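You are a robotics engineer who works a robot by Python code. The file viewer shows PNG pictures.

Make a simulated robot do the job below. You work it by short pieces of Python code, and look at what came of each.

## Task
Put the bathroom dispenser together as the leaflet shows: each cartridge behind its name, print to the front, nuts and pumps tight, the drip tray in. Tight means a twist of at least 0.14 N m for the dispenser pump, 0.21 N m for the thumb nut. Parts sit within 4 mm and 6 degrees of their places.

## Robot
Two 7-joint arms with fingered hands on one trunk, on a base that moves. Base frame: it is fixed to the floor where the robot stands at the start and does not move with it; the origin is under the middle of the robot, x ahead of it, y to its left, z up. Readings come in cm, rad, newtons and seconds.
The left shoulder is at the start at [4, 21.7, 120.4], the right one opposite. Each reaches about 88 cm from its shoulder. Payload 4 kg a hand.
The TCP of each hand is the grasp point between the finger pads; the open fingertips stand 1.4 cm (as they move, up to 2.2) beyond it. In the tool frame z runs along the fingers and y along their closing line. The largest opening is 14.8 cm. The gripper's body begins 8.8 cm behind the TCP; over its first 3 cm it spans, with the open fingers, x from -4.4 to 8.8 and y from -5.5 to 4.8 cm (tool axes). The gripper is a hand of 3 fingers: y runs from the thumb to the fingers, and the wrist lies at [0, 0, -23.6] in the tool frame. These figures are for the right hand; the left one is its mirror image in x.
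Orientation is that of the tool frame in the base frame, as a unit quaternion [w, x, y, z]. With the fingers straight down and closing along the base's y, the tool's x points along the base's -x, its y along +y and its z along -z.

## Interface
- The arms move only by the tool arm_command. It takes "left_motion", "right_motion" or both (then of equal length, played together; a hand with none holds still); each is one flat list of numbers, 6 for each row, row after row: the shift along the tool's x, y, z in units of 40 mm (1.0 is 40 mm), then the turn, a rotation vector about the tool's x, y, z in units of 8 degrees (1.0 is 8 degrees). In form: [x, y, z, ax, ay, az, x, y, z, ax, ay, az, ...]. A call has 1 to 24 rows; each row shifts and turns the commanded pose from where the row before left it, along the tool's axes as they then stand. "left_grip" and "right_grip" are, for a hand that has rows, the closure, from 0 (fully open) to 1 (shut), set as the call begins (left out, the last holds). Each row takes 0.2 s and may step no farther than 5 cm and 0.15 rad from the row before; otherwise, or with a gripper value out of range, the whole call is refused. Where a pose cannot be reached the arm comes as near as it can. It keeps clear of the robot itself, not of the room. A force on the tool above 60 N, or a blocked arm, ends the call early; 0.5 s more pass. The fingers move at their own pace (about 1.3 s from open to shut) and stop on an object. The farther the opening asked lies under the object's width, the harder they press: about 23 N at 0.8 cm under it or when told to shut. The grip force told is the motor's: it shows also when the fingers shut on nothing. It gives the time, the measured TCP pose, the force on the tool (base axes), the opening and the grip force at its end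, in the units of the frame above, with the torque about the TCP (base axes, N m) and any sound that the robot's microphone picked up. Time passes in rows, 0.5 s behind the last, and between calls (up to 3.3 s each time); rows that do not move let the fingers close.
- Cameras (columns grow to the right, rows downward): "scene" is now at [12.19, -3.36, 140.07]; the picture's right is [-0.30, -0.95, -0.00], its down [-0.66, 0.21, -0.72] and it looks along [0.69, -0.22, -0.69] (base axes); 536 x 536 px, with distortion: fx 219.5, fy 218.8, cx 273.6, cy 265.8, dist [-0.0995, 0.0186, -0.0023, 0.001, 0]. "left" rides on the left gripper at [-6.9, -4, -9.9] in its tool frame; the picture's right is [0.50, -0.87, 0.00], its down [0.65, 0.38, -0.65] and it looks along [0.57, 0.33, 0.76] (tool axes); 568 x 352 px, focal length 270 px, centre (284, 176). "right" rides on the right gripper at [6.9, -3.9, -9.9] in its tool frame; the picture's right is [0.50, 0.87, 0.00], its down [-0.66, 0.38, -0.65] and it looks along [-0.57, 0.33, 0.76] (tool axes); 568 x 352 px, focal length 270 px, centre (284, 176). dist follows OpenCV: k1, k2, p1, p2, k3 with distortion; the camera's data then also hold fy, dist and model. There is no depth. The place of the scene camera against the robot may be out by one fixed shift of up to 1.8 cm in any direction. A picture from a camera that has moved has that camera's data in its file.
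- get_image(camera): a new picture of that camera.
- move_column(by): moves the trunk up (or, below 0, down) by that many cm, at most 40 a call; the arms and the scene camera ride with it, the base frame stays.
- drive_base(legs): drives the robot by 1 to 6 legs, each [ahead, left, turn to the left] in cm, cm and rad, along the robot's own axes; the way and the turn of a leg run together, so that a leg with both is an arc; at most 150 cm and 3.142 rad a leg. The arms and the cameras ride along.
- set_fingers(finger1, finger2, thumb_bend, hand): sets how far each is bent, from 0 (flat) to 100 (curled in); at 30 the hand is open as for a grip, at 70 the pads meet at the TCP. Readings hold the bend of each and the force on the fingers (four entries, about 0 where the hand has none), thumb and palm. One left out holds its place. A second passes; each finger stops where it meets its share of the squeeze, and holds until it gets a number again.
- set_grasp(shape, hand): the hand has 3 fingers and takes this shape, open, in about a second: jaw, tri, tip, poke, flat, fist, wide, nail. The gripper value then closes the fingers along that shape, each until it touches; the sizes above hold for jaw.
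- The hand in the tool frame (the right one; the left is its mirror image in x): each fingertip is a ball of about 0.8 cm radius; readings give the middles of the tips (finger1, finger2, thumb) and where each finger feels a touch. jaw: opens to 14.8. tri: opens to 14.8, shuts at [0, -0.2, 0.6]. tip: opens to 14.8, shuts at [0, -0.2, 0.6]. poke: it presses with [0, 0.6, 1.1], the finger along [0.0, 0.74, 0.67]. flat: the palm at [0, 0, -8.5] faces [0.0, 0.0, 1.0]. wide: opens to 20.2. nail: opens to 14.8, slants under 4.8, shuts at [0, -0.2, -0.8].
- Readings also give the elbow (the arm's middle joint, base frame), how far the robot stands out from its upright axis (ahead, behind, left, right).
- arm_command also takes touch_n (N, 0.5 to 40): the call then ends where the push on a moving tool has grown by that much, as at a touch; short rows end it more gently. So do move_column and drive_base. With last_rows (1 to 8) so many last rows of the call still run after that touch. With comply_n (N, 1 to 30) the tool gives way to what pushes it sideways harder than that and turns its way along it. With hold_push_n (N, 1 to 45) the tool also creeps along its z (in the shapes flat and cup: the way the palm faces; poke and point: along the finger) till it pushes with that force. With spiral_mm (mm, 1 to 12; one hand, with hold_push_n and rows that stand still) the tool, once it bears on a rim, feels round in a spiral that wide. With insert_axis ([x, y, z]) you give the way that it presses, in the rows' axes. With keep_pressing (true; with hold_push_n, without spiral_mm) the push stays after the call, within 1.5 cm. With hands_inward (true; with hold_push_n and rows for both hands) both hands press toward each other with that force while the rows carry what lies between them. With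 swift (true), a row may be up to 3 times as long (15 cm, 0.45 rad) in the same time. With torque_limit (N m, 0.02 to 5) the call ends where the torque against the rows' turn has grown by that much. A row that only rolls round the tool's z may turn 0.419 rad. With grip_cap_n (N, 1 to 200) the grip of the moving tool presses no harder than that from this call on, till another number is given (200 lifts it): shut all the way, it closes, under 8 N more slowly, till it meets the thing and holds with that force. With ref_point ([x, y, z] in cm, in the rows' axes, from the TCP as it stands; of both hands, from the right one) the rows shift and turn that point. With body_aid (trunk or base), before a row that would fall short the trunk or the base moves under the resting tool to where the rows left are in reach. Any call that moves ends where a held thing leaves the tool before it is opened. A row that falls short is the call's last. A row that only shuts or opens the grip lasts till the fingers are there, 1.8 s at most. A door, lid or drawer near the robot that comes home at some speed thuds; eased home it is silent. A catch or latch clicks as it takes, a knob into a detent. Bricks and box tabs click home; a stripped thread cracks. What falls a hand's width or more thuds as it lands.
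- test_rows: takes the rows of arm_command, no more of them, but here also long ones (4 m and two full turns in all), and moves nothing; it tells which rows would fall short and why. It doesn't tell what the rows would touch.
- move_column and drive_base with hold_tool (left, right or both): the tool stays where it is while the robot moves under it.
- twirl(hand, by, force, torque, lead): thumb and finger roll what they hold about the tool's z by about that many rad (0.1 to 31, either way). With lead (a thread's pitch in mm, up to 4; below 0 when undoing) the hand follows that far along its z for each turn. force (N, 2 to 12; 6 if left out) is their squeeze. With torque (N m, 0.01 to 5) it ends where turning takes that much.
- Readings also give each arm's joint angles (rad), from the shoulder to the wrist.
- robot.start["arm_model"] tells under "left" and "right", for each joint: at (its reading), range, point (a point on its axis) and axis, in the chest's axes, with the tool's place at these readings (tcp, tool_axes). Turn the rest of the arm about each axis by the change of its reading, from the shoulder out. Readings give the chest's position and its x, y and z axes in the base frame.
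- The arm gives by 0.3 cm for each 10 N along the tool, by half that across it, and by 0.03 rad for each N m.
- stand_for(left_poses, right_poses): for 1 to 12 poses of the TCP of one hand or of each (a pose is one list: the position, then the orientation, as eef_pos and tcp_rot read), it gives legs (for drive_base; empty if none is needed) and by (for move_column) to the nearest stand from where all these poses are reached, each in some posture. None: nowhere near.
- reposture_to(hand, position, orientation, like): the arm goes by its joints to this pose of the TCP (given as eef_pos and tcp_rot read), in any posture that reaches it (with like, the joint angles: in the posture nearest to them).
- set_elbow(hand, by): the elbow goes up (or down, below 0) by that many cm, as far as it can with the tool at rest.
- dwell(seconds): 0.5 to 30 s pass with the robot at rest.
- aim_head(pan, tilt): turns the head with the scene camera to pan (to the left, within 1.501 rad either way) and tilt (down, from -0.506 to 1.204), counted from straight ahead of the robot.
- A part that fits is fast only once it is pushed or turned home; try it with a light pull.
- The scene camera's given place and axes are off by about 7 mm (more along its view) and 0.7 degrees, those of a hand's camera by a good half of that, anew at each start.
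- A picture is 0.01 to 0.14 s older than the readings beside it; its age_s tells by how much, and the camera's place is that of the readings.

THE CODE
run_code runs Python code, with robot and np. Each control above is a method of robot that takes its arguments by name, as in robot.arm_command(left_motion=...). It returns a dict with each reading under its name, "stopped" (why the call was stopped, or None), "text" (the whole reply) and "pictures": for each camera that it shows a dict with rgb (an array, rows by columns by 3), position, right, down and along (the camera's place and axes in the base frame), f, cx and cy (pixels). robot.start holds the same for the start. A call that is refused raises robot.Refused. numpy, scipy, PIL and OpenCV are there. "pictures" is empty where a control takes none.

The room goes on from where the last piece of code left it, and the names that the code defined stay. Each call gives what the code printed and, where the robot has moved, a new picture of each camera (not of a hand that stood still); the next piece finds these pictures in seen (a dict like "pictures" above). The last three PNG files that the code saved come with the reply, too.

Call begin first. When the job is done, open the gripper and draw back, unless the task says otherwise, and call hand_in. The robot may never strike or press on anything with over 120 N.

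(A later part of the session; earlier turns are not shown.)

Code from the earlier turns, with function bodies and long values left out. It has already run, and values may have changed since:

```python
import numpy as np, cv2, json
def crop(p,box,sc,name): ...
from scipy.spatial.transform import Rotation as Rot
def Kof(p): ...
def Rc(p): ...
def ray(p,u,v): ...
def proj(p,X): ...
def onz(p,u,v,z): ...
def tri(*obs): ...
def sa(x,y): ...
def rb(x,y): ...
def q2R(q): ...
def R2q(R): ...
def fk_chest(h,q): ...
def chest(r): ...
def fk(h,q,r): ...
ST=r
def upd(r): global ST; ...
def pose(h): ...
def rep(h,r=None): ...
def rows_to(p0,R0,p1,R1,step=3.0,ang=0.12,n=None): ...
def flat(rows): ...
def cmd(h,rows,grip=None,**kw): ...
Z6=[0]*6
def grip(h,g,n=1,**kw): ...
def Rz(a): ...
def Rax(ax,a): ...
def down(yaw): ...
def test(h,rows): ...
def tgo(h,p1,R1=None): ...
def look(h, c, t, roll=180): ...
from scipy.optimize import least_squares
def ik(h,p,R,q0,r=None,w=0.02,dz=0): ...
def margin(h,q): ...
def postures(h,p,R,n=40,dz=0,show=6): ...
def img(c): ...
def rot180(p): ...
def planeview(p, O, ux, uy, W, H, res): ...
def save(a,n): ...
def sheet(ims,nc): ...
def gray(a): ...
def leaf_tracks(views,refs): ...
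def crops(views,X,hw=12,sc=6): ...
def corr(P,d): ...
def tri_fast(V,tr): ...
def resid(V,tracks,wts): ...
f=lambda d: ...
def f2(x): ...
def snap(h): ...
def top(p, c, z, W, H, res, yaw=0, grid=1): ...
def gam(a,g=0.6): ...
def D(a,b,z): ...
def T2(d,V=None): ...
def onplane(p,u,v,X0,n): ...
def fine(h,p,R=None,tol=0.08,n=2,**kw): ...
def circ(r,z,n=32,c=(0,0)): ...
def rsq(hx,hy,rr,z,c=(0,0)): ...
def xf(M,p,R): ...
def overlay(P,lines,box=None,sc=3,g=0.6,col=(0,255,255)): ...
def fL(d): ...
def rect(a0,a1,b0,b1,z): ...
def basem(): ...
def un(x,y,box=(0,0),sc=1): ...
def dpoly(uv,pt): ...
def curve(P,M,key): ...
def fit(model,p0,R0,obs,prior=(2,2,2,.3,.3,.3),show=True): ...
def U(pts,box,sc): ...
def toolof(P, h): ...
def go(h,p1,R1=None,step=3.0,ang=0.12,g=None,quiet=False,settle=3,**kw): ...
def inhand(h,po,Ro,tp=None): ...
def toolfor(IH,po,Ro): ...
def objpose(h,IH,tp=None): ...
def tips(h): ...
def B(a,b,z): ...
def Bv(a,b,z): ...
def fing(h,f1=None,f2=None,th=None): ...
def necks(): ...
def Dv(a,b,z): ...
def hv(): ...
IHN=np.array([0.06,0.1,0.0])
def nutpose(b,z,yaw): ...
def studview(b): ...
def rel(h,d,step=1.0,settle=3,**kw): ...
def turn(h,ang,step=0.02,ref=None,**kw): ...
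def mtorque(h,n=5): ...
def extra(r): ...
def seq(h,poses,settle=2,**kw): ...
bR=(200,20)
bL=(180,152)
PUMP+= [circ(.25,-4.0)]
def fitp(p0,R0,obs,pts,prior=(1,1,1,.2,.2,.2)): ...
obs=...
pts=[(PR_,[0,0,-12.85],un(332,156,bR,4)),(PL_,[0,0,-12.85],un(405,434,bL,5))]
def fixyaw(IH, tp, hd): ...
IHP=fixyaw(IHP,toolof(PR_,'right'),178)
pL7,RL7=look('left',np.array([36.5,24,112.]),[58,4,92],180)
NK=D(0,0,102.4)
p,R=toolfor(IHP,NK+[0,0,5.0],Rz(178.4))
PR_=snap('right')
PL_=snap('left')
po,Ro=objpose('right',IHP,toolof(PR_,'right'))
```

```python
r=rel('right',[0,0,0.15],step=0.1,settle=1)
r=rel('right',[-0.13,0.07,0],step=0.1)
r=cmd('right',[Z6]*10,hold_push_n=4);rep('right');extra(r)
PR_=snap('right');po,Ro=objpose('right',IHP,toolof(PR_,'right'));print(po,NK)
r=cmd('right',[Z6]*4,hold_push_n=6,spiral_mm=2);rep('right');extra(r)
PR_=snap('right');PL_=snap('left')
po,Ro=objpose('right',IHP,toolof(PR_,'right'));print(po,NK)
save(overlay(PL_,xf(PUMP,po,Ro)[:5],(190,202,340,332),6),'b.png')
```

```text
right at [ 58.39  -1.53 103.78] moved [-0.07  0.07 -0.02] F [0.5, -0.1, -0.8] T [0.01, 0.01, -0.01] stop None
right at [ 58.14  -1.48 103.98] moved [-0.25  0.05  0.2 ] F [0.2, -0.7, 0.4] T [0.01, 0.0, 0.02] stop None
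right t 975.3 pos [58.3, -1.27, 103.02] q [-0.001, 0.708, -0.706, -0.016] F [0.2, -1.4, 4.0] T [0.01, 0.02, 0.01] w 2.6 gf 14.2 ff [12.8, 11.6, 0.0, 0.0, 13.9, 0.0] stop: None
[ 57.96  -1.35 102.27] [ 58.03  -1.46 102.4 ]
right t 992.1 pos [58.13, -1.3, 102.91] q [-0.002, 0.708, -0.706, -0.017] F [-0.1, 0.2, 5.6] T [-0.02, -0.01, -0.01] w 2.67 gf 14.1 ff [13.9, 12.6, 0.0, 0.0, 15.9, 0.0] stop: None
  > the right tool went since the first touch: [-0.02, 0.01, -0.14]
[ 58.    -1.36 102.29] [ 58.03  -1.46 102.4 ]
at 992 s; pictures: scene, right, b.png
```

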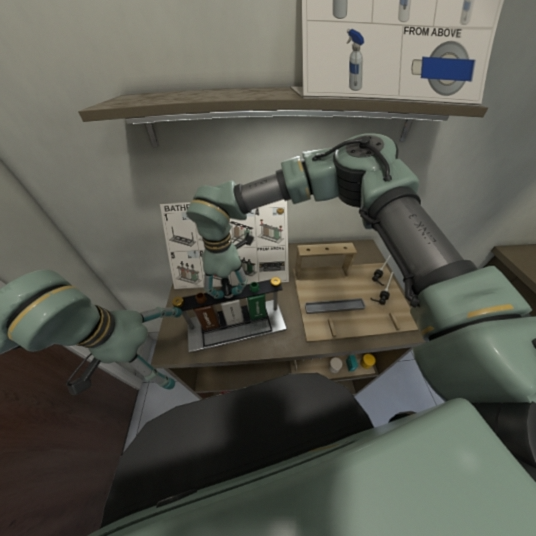

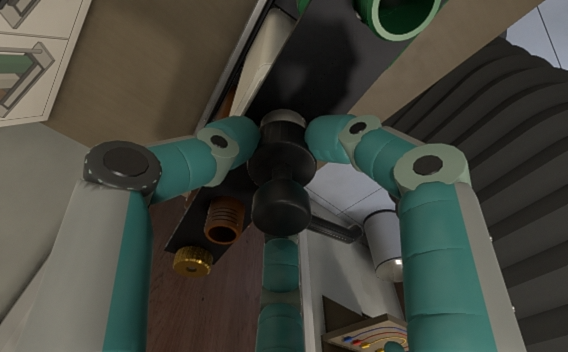

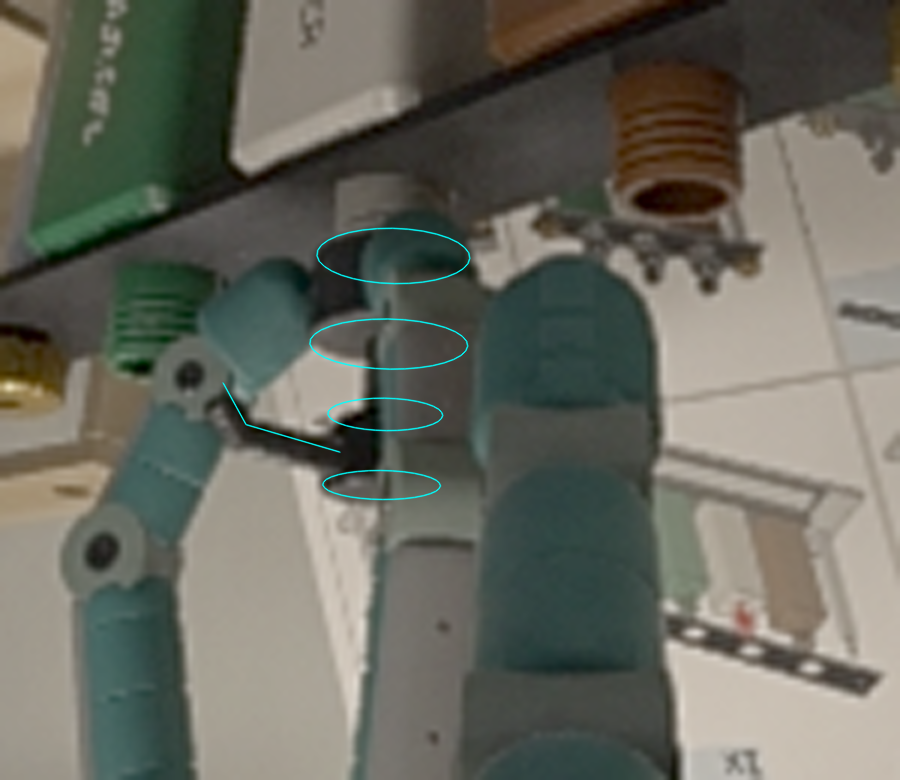

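```python
def yawof(h='right'):
    R=pose(h)[1];return np.degrees(np.arctan2(-R[0,1],R[1,1]))
def goyaw(h,p,y0,y1,**kw):
    n=int(np.ceil(abs(y1-y0)/100))
    for k in range(1,n+1): r=go(h,p(y0+(y1-y0)*k/n) if callable(p) else p,down(y0+(y1-y0)*k/n),quiet=True,settle=0 if k<n else 3,**kw)
    return r
def regrip(c,zc,y0,y1,cap=12,opened=False):
    # c: axis xy, zc: collar centre height
    f=lambda y,z:np.r_[c[:2],z]-down(y)@IHN
    if not opened:
        grip('right',0.69,grip_cap_n=20)
        rel('right',[0,0,zc+6.6-pose('right')[0][2]],step=1.0,settle=0,touch_n=4)
    if abs(y1-y0)>1: goyaw('right',lambda y:f(y,zc+6.6),y0,y1)
    r=go('right',f(y1,zc+2.2),down(y1),step=0.8,touch_n=3,quiet=True)
    if r['stopped']: raise RuntimeError('touch')
    r=go('right',f(y1,zc+0.7),down(y1),step=0.4,touch_n=3)
    if r['stopped']: raise RuntimeError('touch')
    grip('right',1.0,grip_cap_n=5);grip('right',1.0,n=3,grip_cap_n=cap);tips('right')
def screw(total,seg=0.52,tl=0.1,push=2.5,step=0.075):
    done=0
    while done<total-0.02:
        a=min(seg,total-done);R0=pose('right')[1]
        kw=dict(hold_push_n=push) if push else {}
        r=turn('right',a,step,ref=IHN,torque_limit=tl,**kw)
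        done+=Rot.from_matrix(R0.T@pose('right')[1]).as_rotvec()[2]
        if r['stopped'] or r['right_ft_torque'][2]>tl+0.03:break
    print('total turned %.1f deg'%np.degrees(done),'yaw',yawof());return done,r
cW=D(0,0.05,0)
regrip(cW,102.3,88,208)
PR_=snap('right');save(overlay(PR_,xf(PUMP,np.r_[cW[:2],102.3],Rz(178.4))[:5],(170,60,390,280),3),'a.png')
tot,r=screw(np.radians(240))
PR_=snap('right');PL_=snap('left')
save(overlay(PL_,xf(PUMP,np.r_[cW[:2],102.3],Rz(178.4-np.degrees(tot)))[:5],(190,202,340,332),6),'b.png')
```

```text
right at [ 58.3   -1.28 108.44] moved [0.11 0.   5.48] F [0.3, -0.2, 0.1] T [0.02, 0.03, -0.01] stop None
right at [ 57.75  -1.27 103.07] err [-0.18  0.08  0.07] ang 0.5 F [-0.1, 0.0, 0.4] w 4.58 q [1.826, 0.192, -2.009, 1.644, -1.737, 1.393, -1.1] el [48.56, -26.17, 136.79] stop None
tips r [2.39 2.06 1.93] z [0.62 0.48 0.42] ff [9.1, 7.1, 0.0, 0.0, 7.6, 0.0] w 2.66 F [1.0, -0.2, -0.8]
turned 0.519 T [-0.01, -0.03, 0.08] F [0.8, -0.9, 2.5] ff [11.8, 9.7, 0.0, 0.0, 9.9, 0.0] z 102.93 stop None
turned 0.517 T [0.02, -0.02, 0.06] F [2.6, 1.5, 2.4] ff [11.9, 9.5, 0.0, 0.1, 11.0, 0.1] z 102.9 stop None
turned 0.522 T [0.05, -0.03, 0.05] F [3.4, 1.1, 0.3] ff [11.9, 9.1, 0.0, 0.0, 11.7, 0.0] z 102.91 stop None
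turned 0.523 T [-0.03, -0.03, 0.02] F [5.9, 0.1, 2.9] ff [11.7, 9.2, 0.0, 0.0, 13.5, 0.0] z 102.77 stop None
turned 0.526 T [0.0, 0.0, 0.06] F [3.5, -1.7, 1.4] ff [11.6, 9.3, 0.0, 0.1, 12.8, 0.0] z 102.75 stop None
turned 0.517 T [0.01, -0.02, 0.02] F [4.2, -0.3, 1.1] ff [11.6, 9.7, 0.1, 0.1, 12.7, 0.0] z 102.84 stop None
turned 0.519 T [0.03, -0.06, 0.03] F [5.4, -1.6, 2.3] ff [11.7, 9.7, 0.0, 0.1, 12.2, 0.0] z 102.65 stop None
turned 0.514 T [0.03, -0.03, 0.04] F [2.8, -2.0, 1.9] ff [12.6, 10.5, 0.0, 0.0, 11.2, 0.0] z 102.79 stop None
turned 0.040 T [0.01, -0.08, 0.02] F [3.6, -1.2, 1.2] ff [12.7, 10.9, 0.0, 0.0, 11.3, 0.0] z 102.79 stop None
total turned 240.4 deg yaw -32.772331969107135
at 1025 s; pictures: scene, right, a.png, b.png
```

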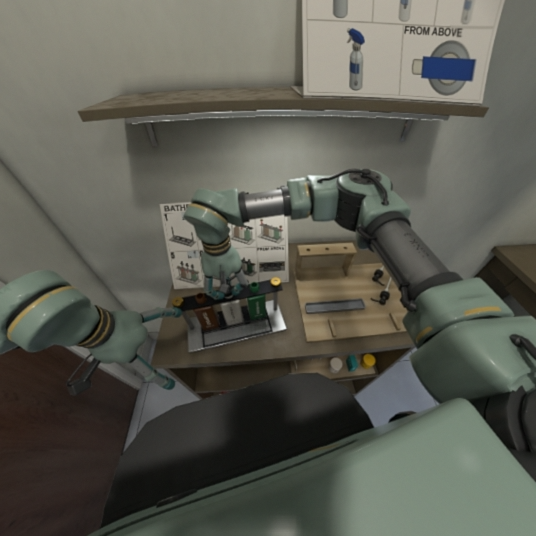

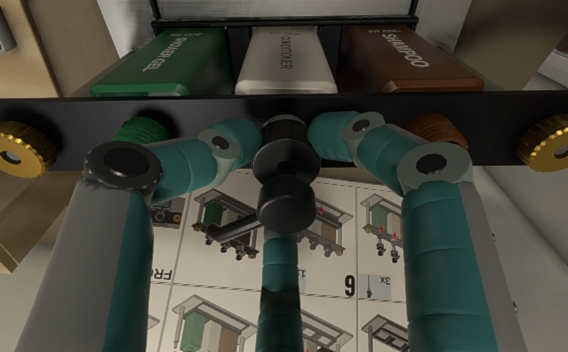

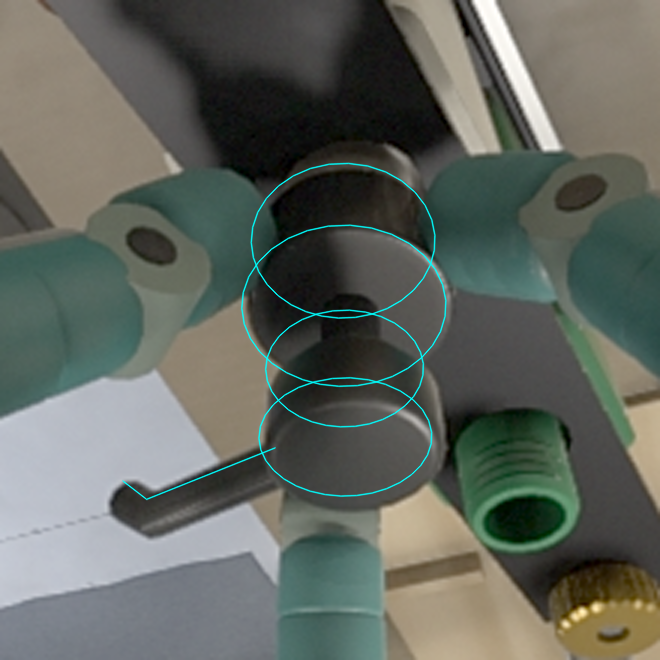

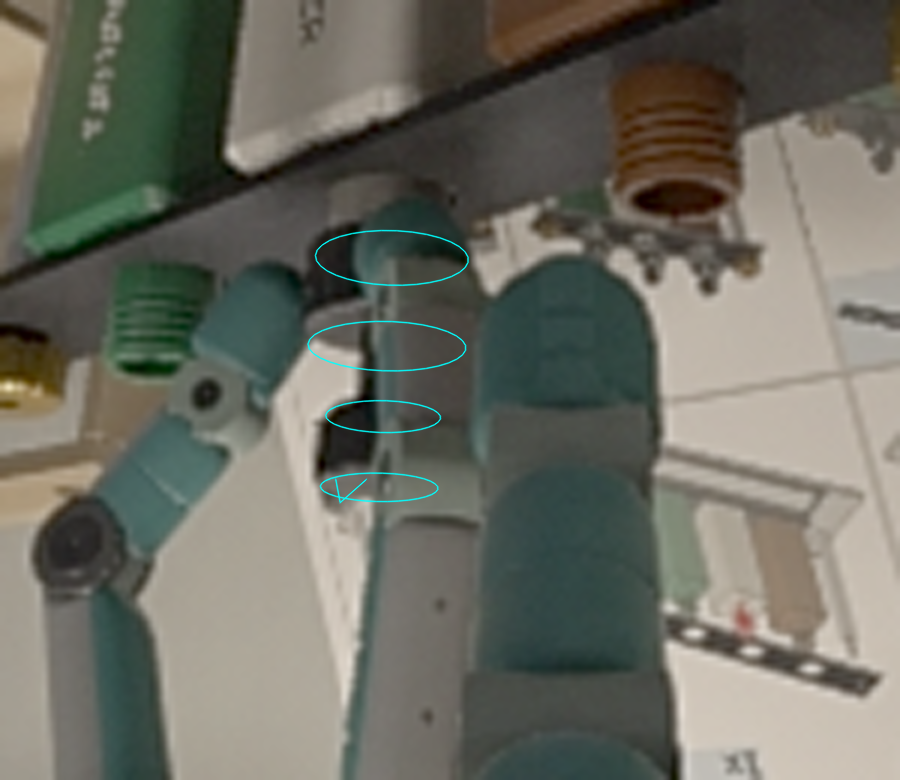

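```python
def refpt():
    t=np.array(ST['right_fingertips'])[:,:2];r_=np.linalg.norm(t,axis=1);u=np.array([[.866,.5],[-.866,.5],[0,-1]])
    return np.r_[(2/3)*(r_-r_.mean())@u,0]+IHN
def screw(total,seg=0.52,tl=0.1,push=2.5,step=0.075):
    done=0;ref=refpt();print('ref',ref)
    while done<total-0.03:
        a=min(seg,total-done);R0=pose('right')[1]
        kw=dict(hold_push_n=push) if push else {}
        r=turn('right',a,step,ref=ref,torque_limit=tl,**kw)
        done+=Rot.from_matrix(R0.T@pose('right')[1]).as_rotvec()[2]
        if r['stopped'] or r['right_ft_torque'][2]>tl+0.04:break
    print('total turned %.1f deg'%np.degrees(done),'yaw',yawof());return done,r
regrip(cW,102.1,-32,208)
PR_=snap('right');save(overlay(PR_,xf(PUMP,np.r_[cW[:2],102.1],Rz(298))[:5],(170,60,390,280),3),'a.png')
tot,r=screw(np.radians(240),tl=0.09)
PR_=snap('right');PL_=snap('left')
save(overlay(PL_,xf(PUMP,np.r_[cW[:2],102.3],Rz(298-np.degrees(tot)))[:5],(190,202,340,332),6),'b.png')
```

```text
right at [ 57.79  -1.56 108.66] moved [-0.26  0.09  5.9 ] F [-0.1, 0.2, 0.3] T [0.02, -0.02, 0.02] stop None
right at [ 57.87  -1.38 102.72] err [-0.06 -0.03 -0.08] ang 0.3 F [-0.1, -0.1, 0.3] w 4.7 q [1.782, 0.206, -1.962, 1.632, -1.792, 1.443, -1.131] el [48.67, -26.34, 135.36] stop None
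tips r [2.22 2.05 2.14] z [0.53 0.5  0.56] ff [7.4, 6.2, 0.1, 0.0, 5.8, 0.0] w 2.78 F [1.9, 0.1, -0.6]
ref [0.16 0.09 0.  ]
turned 0.517 T [-0.01, -0.01, 0.04] F [1.0, -0.9, 1.8] ff [9.6, 9.1, 0.0, 0.0, 7.7, 0.0] z 102.55 stop None
turned 0.519 T [-0.04, -0.02, 0.01] F [0.6, -1.0, 0.8] ff [8.3, 7.0, 0.0, 0.1, 6.7, 0.1] z 102.53 stop None
turned 0.520 T [-0.02, 0.04, 0.03] F [-0.2, -0.5, 3.8] ff [10.3, 8.9, 0.0, 0.0, 8.8, 0.0] z 102.56 stop None
turned 0.517 T [-0.04, 0.01, 0.02] F [-0.4, -0.9, 0.9] ff [11.2, 9.8, 0.0, 0.0, 9.8, 0.0] z 102.48 stop None
turned 0.524 T [-0.04, 0.04, 0.07] F [-0.2, -0.7, 1.3] ff [10.9, 9.9, 0.0, 0.1, 9.8, 0.0] z 102.42 stop None
turned 0.522 T [0.01, 0.01, 0.04] F [-0.5, 0.0, 1.7] ff [9.4, 8.3, 0.0, 0.0, 8.4, 0.0] z 102.4 stop None
turned 0.520 T [0.04, 0.01, 0.03] F [-0.5, -0.3, 1.7] ff [10.2, 8.8, 0.0, 0.1, 9.1, 0.0] z 102.28 stop None
turned 0.518 T [0.02, -0.01, 0.02] F [-0.4, 0.4, 1.4] ff [8.5, 7.5, 0.1, 0.0, 7.1, 0.0] z 102.32 stop None
turned 0.037 T [0.01, 0.0, 0.03] F [0.8, 0.3, 2.3] ff [10.8, 9.1, 0.0, 0.0, 9.3, 0.0] z 102.29 stop None
total turned 240.3 deg yaw -32.04831647249982
at 1062 s; pictures: scene, right, a.png, b.png
```

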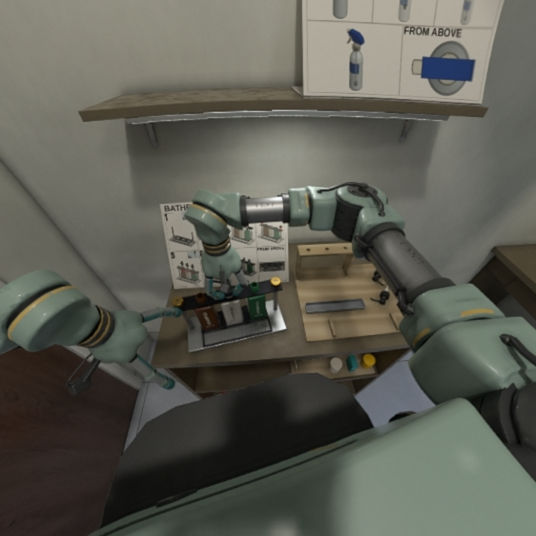

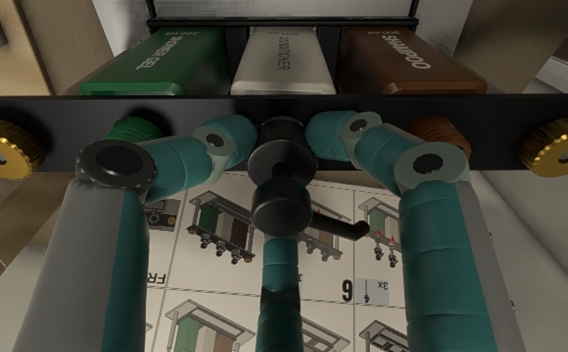

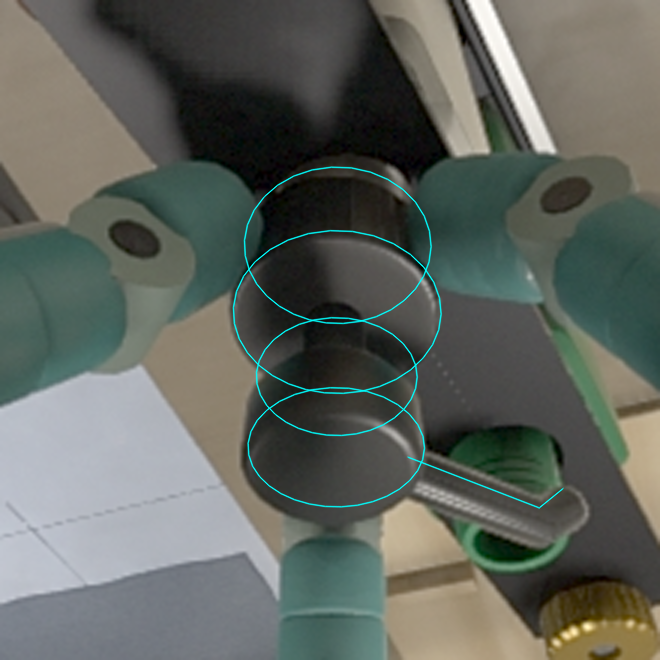

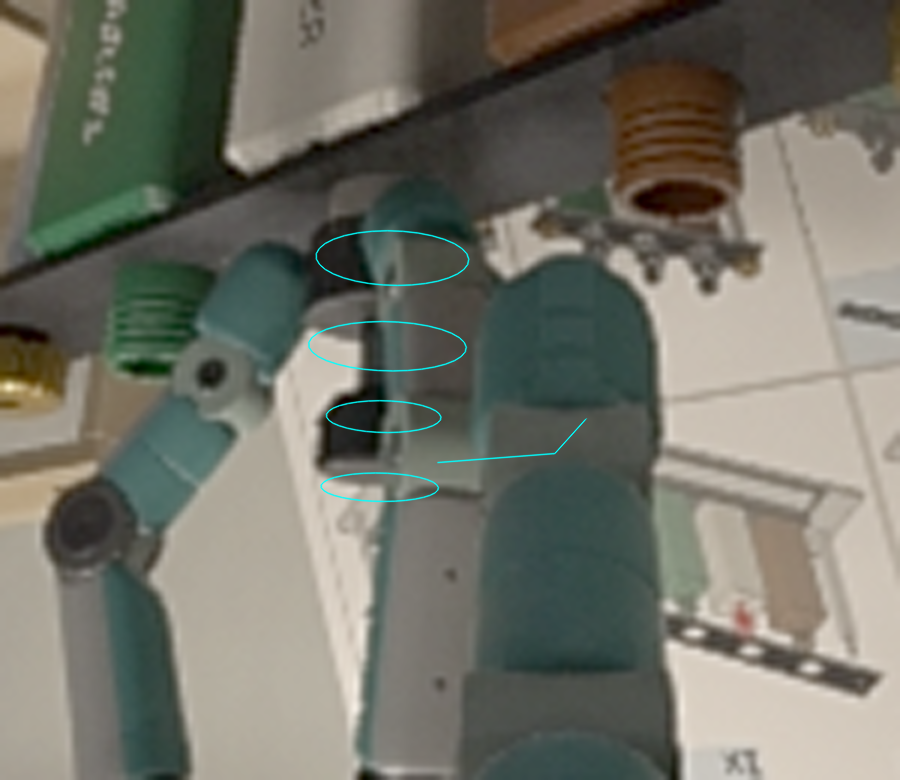

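```python
print(pose('right'), pose('left'))
```

```text
(array([ 58.18,  -1.4 , 102.29]), array([[-0.85,  0.53, -0.  ],
       [ 0.53,  0.85,  0.  ],
       [ 0.  ,  0.  , -1.  ]])) (array([ 44.36,  15.95, 105.73]), array([[ 0.96, -0.22,  0.19],
       [-0.19, -0.97, -0.17],
       [ 0.22,  0.13, -0.97]]))
at 1062 s; pictures: none, as the robot has not moved
```

```python
regrip(cW,101.9,-32,208)
d3,r=screw(np.radians(240),tl=0.09)
```

```text
right at [ 58.1   -1.7  108.55] moved [-0.15 -0.28  6.35] F [-0.4, 0.1, 0.6] T [0.02, -0.02, 0.02] stop None
right at [ 57.87  -1.31 102.75] err [-0.06  0.04  0.15] ang 0.2 F [0.5, 0.7, 0.1] w 4.56 q [1.761, 0.215, -1.93, 1.63, -1.822, 1.475, -1.133] el [48.72, -26.87, 134.89] stop None
tips r [2.19 2.18 2.03] z [0.61 0.47 0.57] ff [8.1, 6.4, 0.0, 0.1, 6.6, 0.0] w 2.8 F [1.5, -0.3, -0.4]
ref [0.07 0.2  0.  ]
turned 0.521 T [-0.01, 0.04, 0.03] F [1.1, -1.3, 2.9] ff [11.4, 11.2, 0.0, 0.0, 10.5, 0.1] z 102.57 stop None
turned 0.525 T [-0.01, -0.01, 0.02] F [0.4, -0.6, 3.2] ff [11.6, 11.0, 0.0, 0.0, 10.7, 0.0] z 102.52 stop None
turned 0.523 T [-0.04, 0.01, 0.03] F [0.1, -0.5, 2.7] ff [8.8, 7.8, 0.0, 0.1, 7.2, 0.0] z 102.45 stop None
turned 0.520 T [-0.05, 0.03, 0.02] F [-0.5, -0.1, 2.0] ff [11.0, 10.2, 0.1, 0.1, 8.7, 0.1] z 102.49 stop None
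turned 0.519 T [0.01, 0.05, 0.02] F [-0.9, -0.6, 1.3] ff [9.3, 8.9, 0.1, 0.0, 7.6, 0.0] z 102.53 stop None
turned 0.518 T [0.0, 0.06, 0.0] F [-1.1, -0.5, 2.0] ff [11.4, 10.7, 0.0, 0.0, 9.6, 0.0] z 102.48 stop None
turned 0.517 T [-0.02, 0.01, 0.02] F [-0.9, 0.3, 3.3] ff [11.8, 11.2, 0.0, 0.1, 9.7, 0.0] z 102.21 stop None
turned 0.464 T [0.03, 0.02, 0.06] F [-0.4, -0.1, 1.8] ff [11.9, 11.0, 0.0, 0.1, 10.8, 0.0] z 102.23 stop stopped in row 7 (right hand): the torque grew by the amount asked; the commanded pose is now the measured one
  > stopped in row 7 (right hand): the torque grew by the amount asked; the commanded pose is now the measured one
total turned 235.3 deg yaw -27.294956061133814
at 1098 s; pictures: scene, right
```

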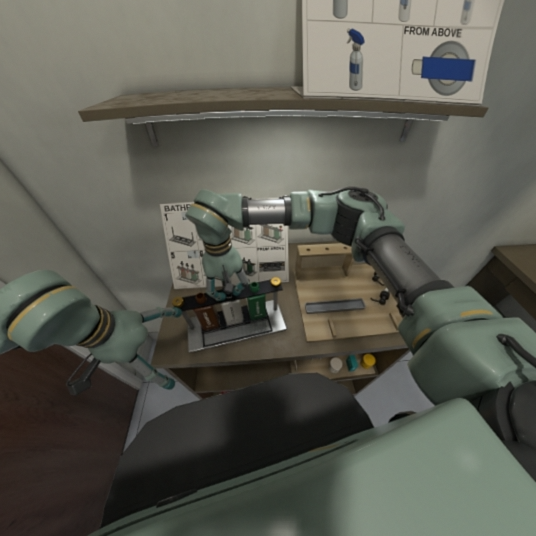

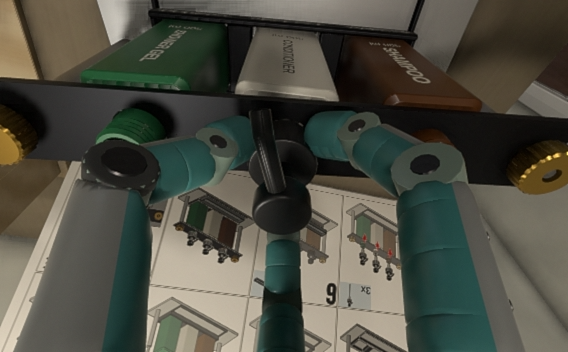

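```python
grip('right',1.0,n=3,grip_cap_n=18);tips('right')
T0=mtorque('right',4)
r=turn('right',0.09,0.015,ref=refpt(),torque_limit=0.15)
T1=mtorque('right',4);print(yawof())
```

```text
tips r [2.09 2.21 1.86] z [0.54 0.52 0.42] ff [15.7, 16.1, 0.0, 0.1, 16.0, 0.0] w 2.69 F [0.2, 0.6, 1.1]
mean T [0.025, 0.012, 0.153] F [-0.12  0.85  0.77]
turned 0.089 T [0.04, -0.04, 0.22] F [1.0, 1.8, 0.3] ff [15.6, 16.9, 0.0, 0.0, 16.0, 0.0] z 102.22 stop None
mean T [0.018, -0.008, 0.202] F [1.04 2.17 1.09]
-32.048151762601606
at 1104 s; pictures: scene, right
```

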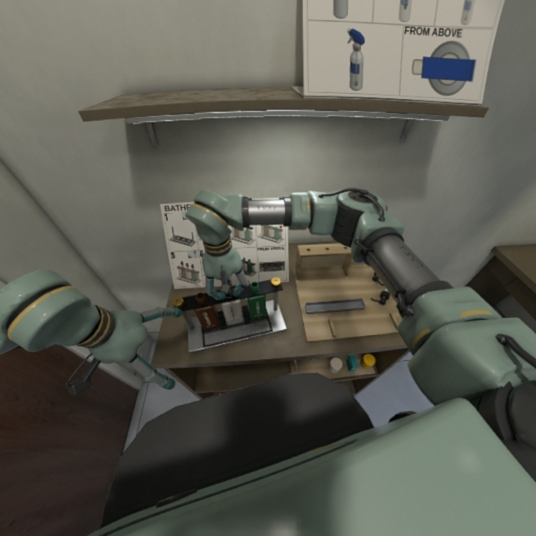

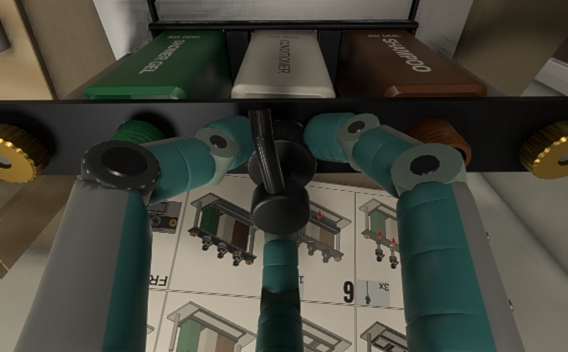

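```python
r=turn('right',0.03,0.01,ref=refpt(),torque_limit=0.08)
T1=mtorque('right',4);print(yawof())
grip('right',0.69,grip_cap_n=20)
T0=mtorque('right',4)
rel('right',[0,0,108.7-pose('right')[0][2]],step=1.0,settle=2,touch_n=4)
PR=snap('right');PL=snap('left')
save(sheet([cv2.resize(gam(P['rgb'],0.6),None,fx=2,fy=2,interpolation=cv2.INTER_CUBIC) for P in (PR,PL)],1),'a.png')
```

```text
turned 0.031 T [0.01, 0.01, 0.22] F [2.0, 2.3, 0.5] ff [15.6, 17.2, 0.1, 0.1, 16.4, 0.0] z 102.22 stop None
mean T [0.03, 0.005, 0.213] F [1.62 2.32 1.03]
-34.07878123621184
mean T [0.002, -0.01, -0.002] F [ 0.05 -0.02 -0.04]
right at [ 58.13  -1.78 108.66] moved [ 0.14 -0.01  6.41] F [-0.9, -1.1, 0.2] T [-0.02, 0.0, 0.0] stop None
at 1114 s; pictures: scene, right, a.png
```

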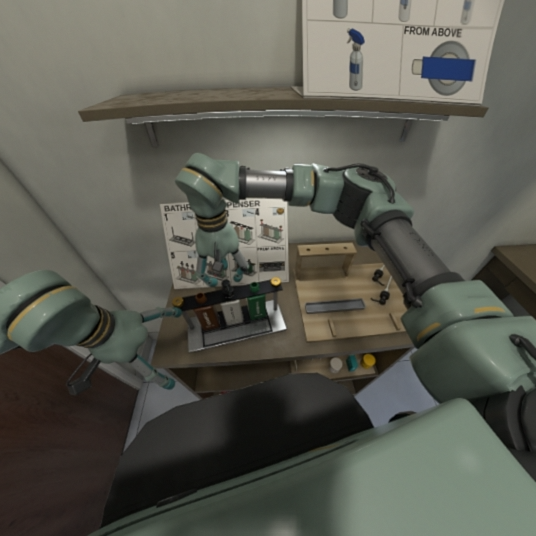

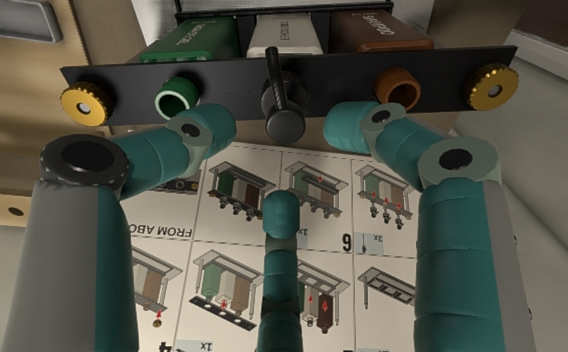

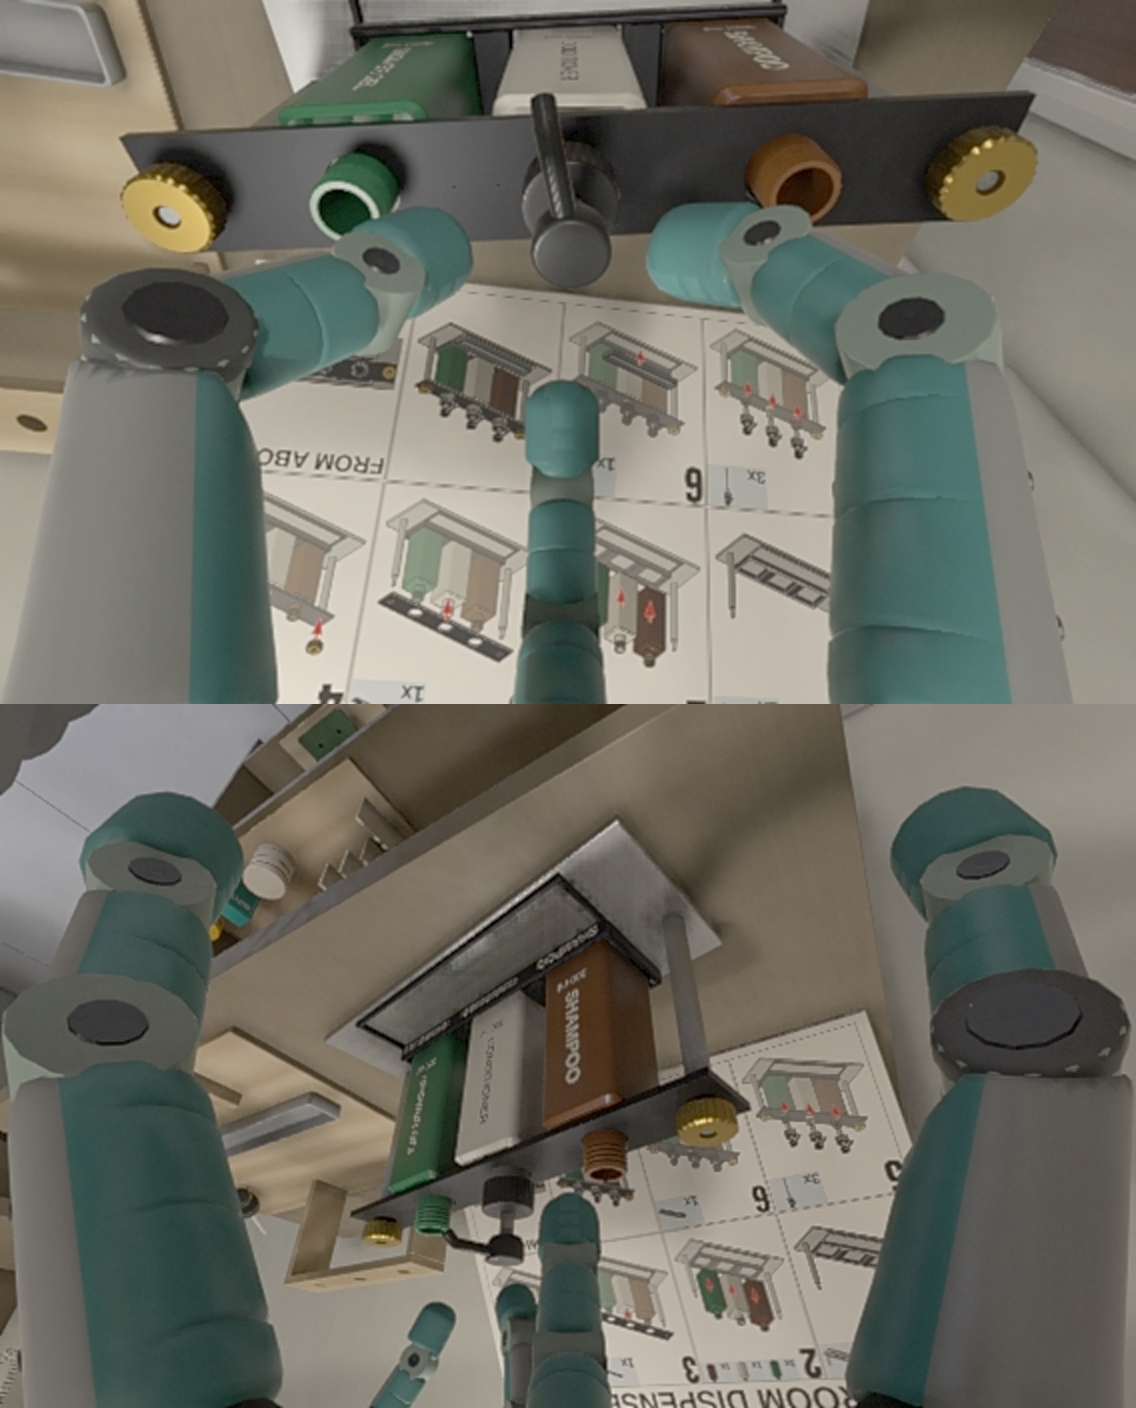

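```python
print([ (m.mean(0).round(2).tolist(), m.shape) for m in PUMP]); print(PUMP[4],PUMP[5])
M=xf(PUMP,np.r_[cW[:2],101.7],Rz(172))
a=overlay(PR,M,(230,10,350,170),5);b=overlay(PR,[],(230,10,350,170),5)
c=overlay(PL,M,(200,200,320,300),5);d=overlay(PL,[],(200,200,320,300),5)
save(np.vstack([np.hstack([a,b]),np.hstack([c,d])]),'a.png')
```

```text
[([0.05, -0.0, 0.9], (33, 3)), ([0.05, -0.0, -0.9], (33, 3)), ([0.03, -0.0, 3.55], (33, 3)), ([0.03, -0.0, 2.25], (33, 3)), ([2.8, 0.0, 2.92], (3, 3)), ([0.0, 0.0, -6.88], (2, 3)), ([0.02, -0.0, -2.9], (33, 3)), ([0.01, 0.0, -12.85], (33, 3)), ([0.01, 0.0, -4.0], (33, 3))]
[[1.1  0.   3.15]
 [3.35 0.   3.1 ]
 [3.95 0.   2.5 ]] [[  0.     0.    -0.9 ]
 [  0.     0.   -12.85]]
at 1114 s; pictures: a.png
```

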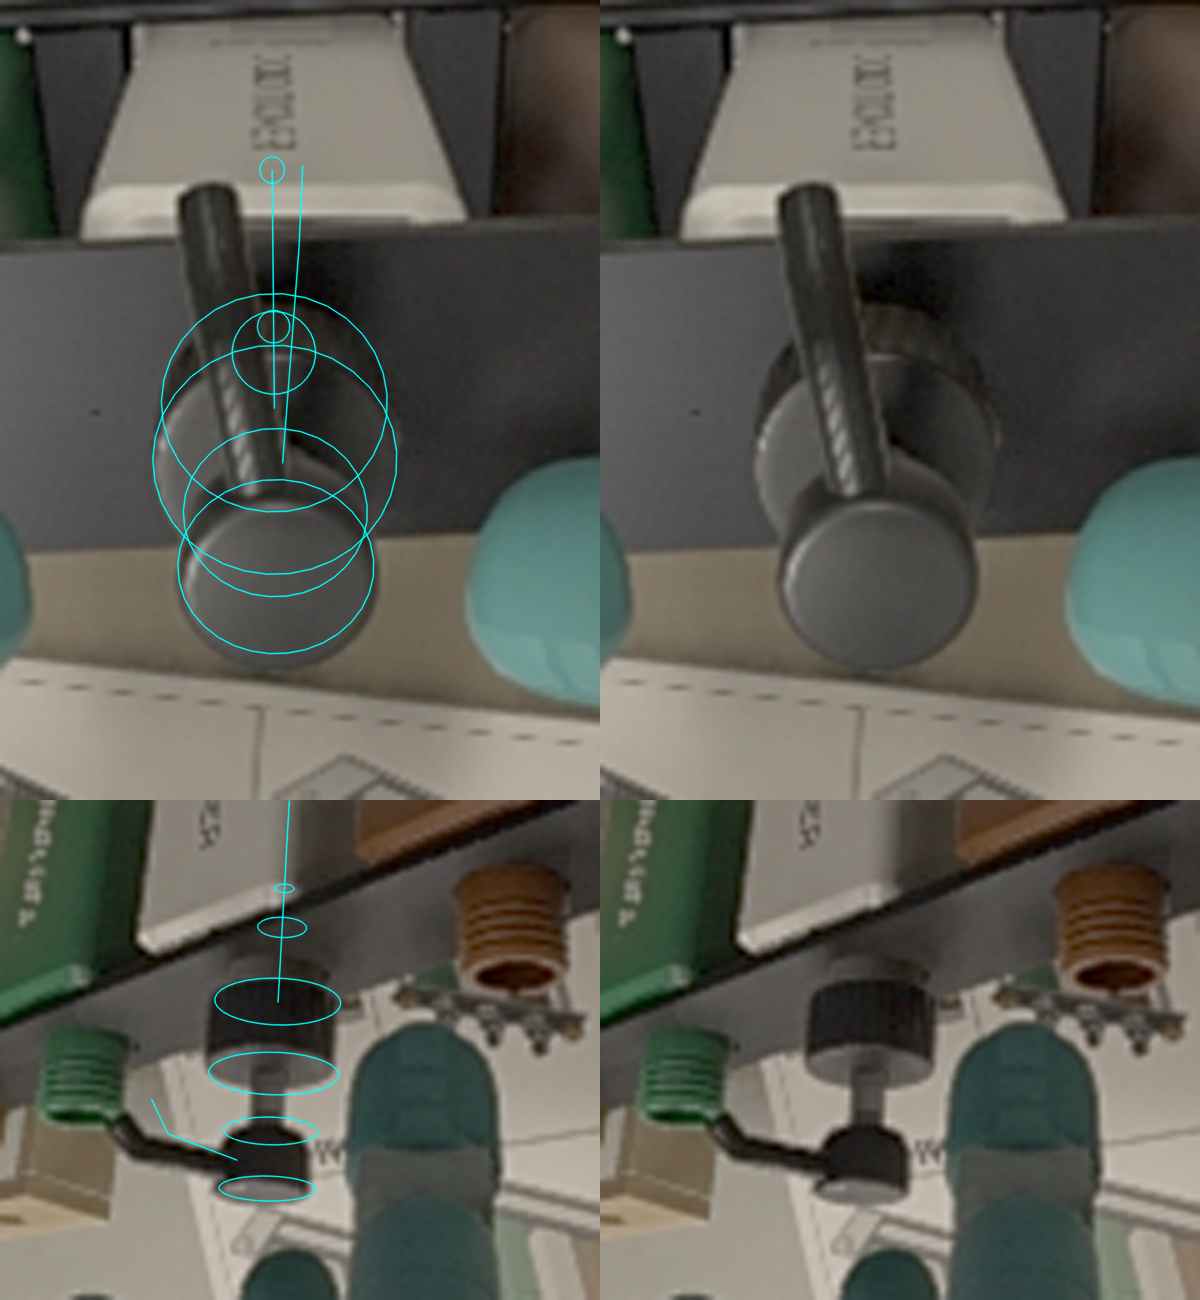

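```python
bx=(230,10,350,170)
for uv,z in [((808-600,190),None)]:
    pass
# spout centre line points in right picture, intersect with plane z
for z in (104.75,):
    p1=onz(PR,*un(860-600,490,bx,5),z+0.1);p2=onz(PR,*un(815-600,240,bx,5),z);pc=onz(PR,*un(877-600,585,bx,5),105.25)
    print(p1,p2,pc,'heading',np.degrees(np.arctan2(*(p2-p1)[1::-1]))%360,np.degrees(np.arctan2(*(p2-pc)[1::-1]))%360)
# bar front edge direction
e1=onz(PR,*un(125,137,(0,0),2),100.2);e2=onz(PR,*un(1033,93,(0,0),2),100.2);print(e1,e2,np.degrees(np.arctan2(*(e2-e1)[1::-1]))+90)
# white cartridge top front edge
e1=onz(PR,*un(705-600,186,bx,5),98.6);e2=onz(PR,*un(1050-600,186,bx,5),98.6);print(e1,e2,np.degrees(np.arctan2(*(e2-e1)[1::-1]))+90)
M=xf(PUMP,np.r_[cW[:2]+[0.1,0],101.7],Rz(187))
a=overlay(PR,M,(230,10,350,170),5);b=overlay(PR,[],(230,10,350,170),5)
c=overlay(PL,M,(200,200,320,300),5);d=overlay(PL,[],(200,200,320,300),5)
save(np.vstack([np.hstack([a,b]),np.hstack([c,d])]),'a.png')
```

```text
[ 57.24  -1.52 104.85] [ 54.6   -1.76 104.75] [ 58.22  -1.41 105.25] heading 185.17244745805354 185.63990207925835
[ 55.6  -16.15 100.2 ] [ 56.4   13.58 100.2 ] 178.45694804239412
[55.6  -3.58 98.6 ] [55.95  1.2  98.6 ] 175.809908156623
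at 1114 s; pictures: a.png
```

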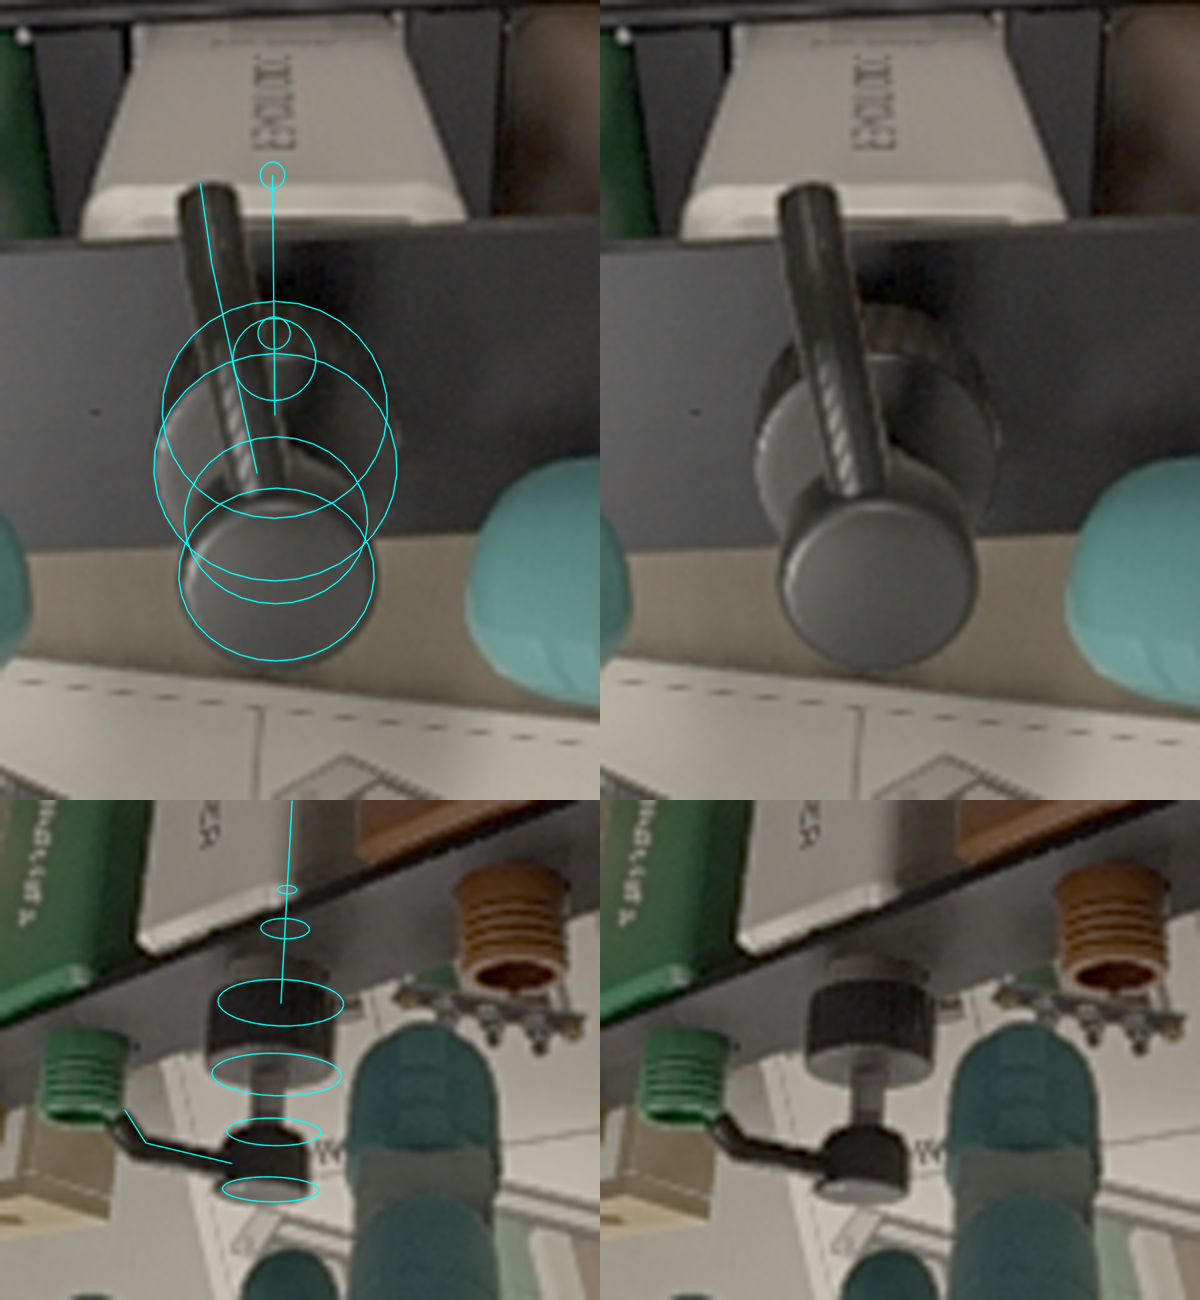

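```python
def horiz(head,xup):
    z=Rz(head)@np.array([1.,0,0]);x=np.array([0,0,1. if xup else -1.]);return np.array([x,np.cross(z,x),z]).T
cG=D(0,-7.5,0);cB=D(0,7.5,0)
for nm,c,xup in (('green',cG,False),('brown',cB,True)):
    for hd in (20,45):
        for z in (117,106):
            print(nm,hd,z);postures('right',np.r_[c[:2],z],horiz(hd,xup),n=20,show=2)
print('A');postures('right',[50.7,-52.5,89.5],down(129),n=20,show=3)
print('B');postures('right',[60,-56.5,89.5],down(-60),n=20,show=3)
grip('right',0.3)
r=seq('right',[([52,-8,110],down(-25)),([50,-30,110],down(-10)),([54,-54,103],down(0))])
V1=snap('right')
```

```text
green 20 117
green 20 106
[-0.1   0.08 -0.24  2.31  0.37 -0.72 -1.48] m 0.20 elbow [ 12.19 -23.54  92.34]
[-0.05  0.25 -0.39  2.31  0.09 -0.71 -1.09] m 0.20 elbow [ 14.13 -29.34  93.17]
green 45 117
[ 0.49  0.86 -0.67  2.37  0.52 -0.58 -0.78] m 0.14 elbow [ 26.94 -47.82 107.75]
[ 0.27  0.5  -0.22  2.37  1.11 -0.93 -1.35] m 0.14 elbow [ 24.48 -38.24  98.48]
green 45 106
[ 0.08  0.54 -0.34  2.16  1.15 -0.51 -1.84] m 0.36 elbow [ 18.38 -39.37  97.47]
[ 0.02  0.32 -0.13  2.16  1.36 -0.8  -2.01] m 0.36 elbow [ 16.79 -32.64  94.26]
brown 20 117
[ 1.43  0.21 -1.91  2.32  0.51 -2.27 -2.14] m 0.20 elbow [ 48.87 -26.19 122.79]
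[ 1.02  0.26 -1.49  2.32  0.18 -1.97 -2.79] m 0.20 elbow [ 43.86 -27.98 110.18]
brown 20 106
[ 0.54  0.28 -1.28  2.11  1.98  1.39 -0.78] m 0.41 elbow [ 32.19 -28.65  98.52]
[ 0.09 -0.01 -0.74  2.11  2.31  0.84 -1.25] m 0.39 elbow [ 18.41 -19.09  92.72]
brown 45 117
[ 1.32  0.56 -1.74  2.3  -0.1  -1.16 -2.73] m 0.21 elbow [ 44.43 -38.22 120.33]
[ 0.46  0.23 -0.66  2.3   0.55 -1.05  2.14] m 0.21 elbow [ 31.16 -27.97  97.74]
brown 45 106
[ 0.38  0.39 -0.89  2.1   0.07 -0.57  2.32] m 0.42 elbow [ 27.61 -33.26  97.47]
[ 1.38  0.41 -2.21  2.1  -0.42 -1.37 -2.2 ] m 0.35 elbow [ 46.53 -33.84 120.74]
A
[ 0.98  0.04  1.31  1.51 -0.16 -2.21  1.84] m 0.44 elbow [ 43.68 -25.73 109.25]
[ 1.35  0.03  1.81  1.51 -0.88 -1.59  1.34] m 0.44 elbow [ 48.4  -25.57 120.15]
[ 1.16  0.01  1.56  1.51 -0.55 -1.9   1.55] m 0.41 elbow [ 46.58 -24.9  114.51]
B
[ 1.13  0.99 -1.31  0.89  1.93 -1.59 -0.17] m 0.85 elbow [ 33.66 -50.29 120.03]
[1.04 0.28 1.1  0.89 1.67 2.05 0.93] m 0.68 elbow [ 43.29 -34.11 112.6 ]
[ 1.06  0.27  1.15  0.89 -0.17 -2.01 -0.88] m 0.67 elbow [ 43.65 -33.83 113.07]
right at [ 54.16 -53.92 102.88] err [ 0.16  0.08 -0.12] ang 0.5 F [0.0, 0.4, -0.9] T [0.0, 0.02, 0.01] q [1.573, 1.288, -1.665, 1.471, -2.108, 1.777, 1.194] stop None
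at 1119 s; pictures: scene, right
```

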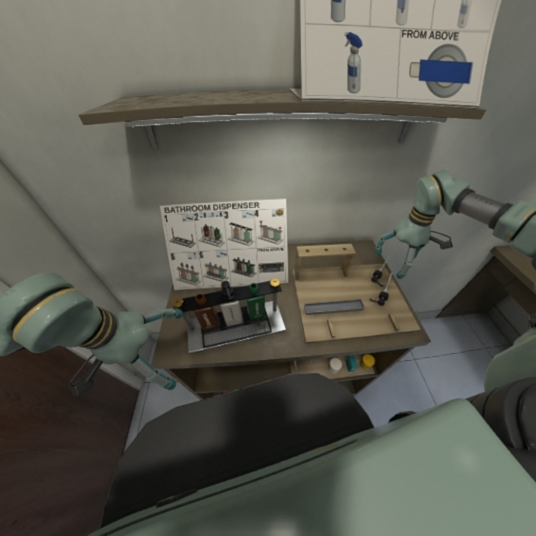

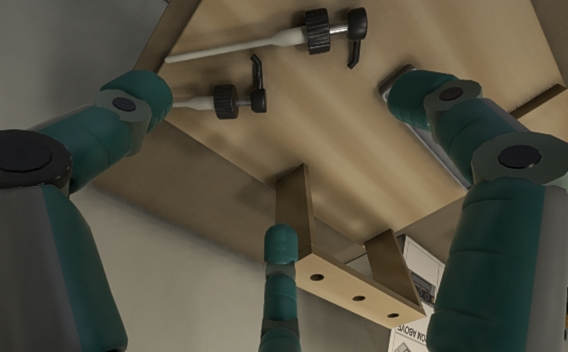

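```python
grip('right',0.0)
r=go('right',[51,-58,99],down(0),quiet=True);V2=snap('right')
r=goyaw('right',[53,-54,100],0,128);V3=snap('right')
print(ST['right_joint angles'],ST['right_elbow'])
VP=[V2,V3]
save(sheet([cv2.resize(gam(P['rgb'],0.6),None,fx=2,fy=2,interpolation=cv2.INTER_CUBIC) for P in VP],1),'a.png')
```

```text
[1.583, 1.309, -1.766, 1.51, -2.059, 1.665, -0.963] [25.25, -56.37, 128.9]
at 1127 s; pictures: scene, right, a.png
```

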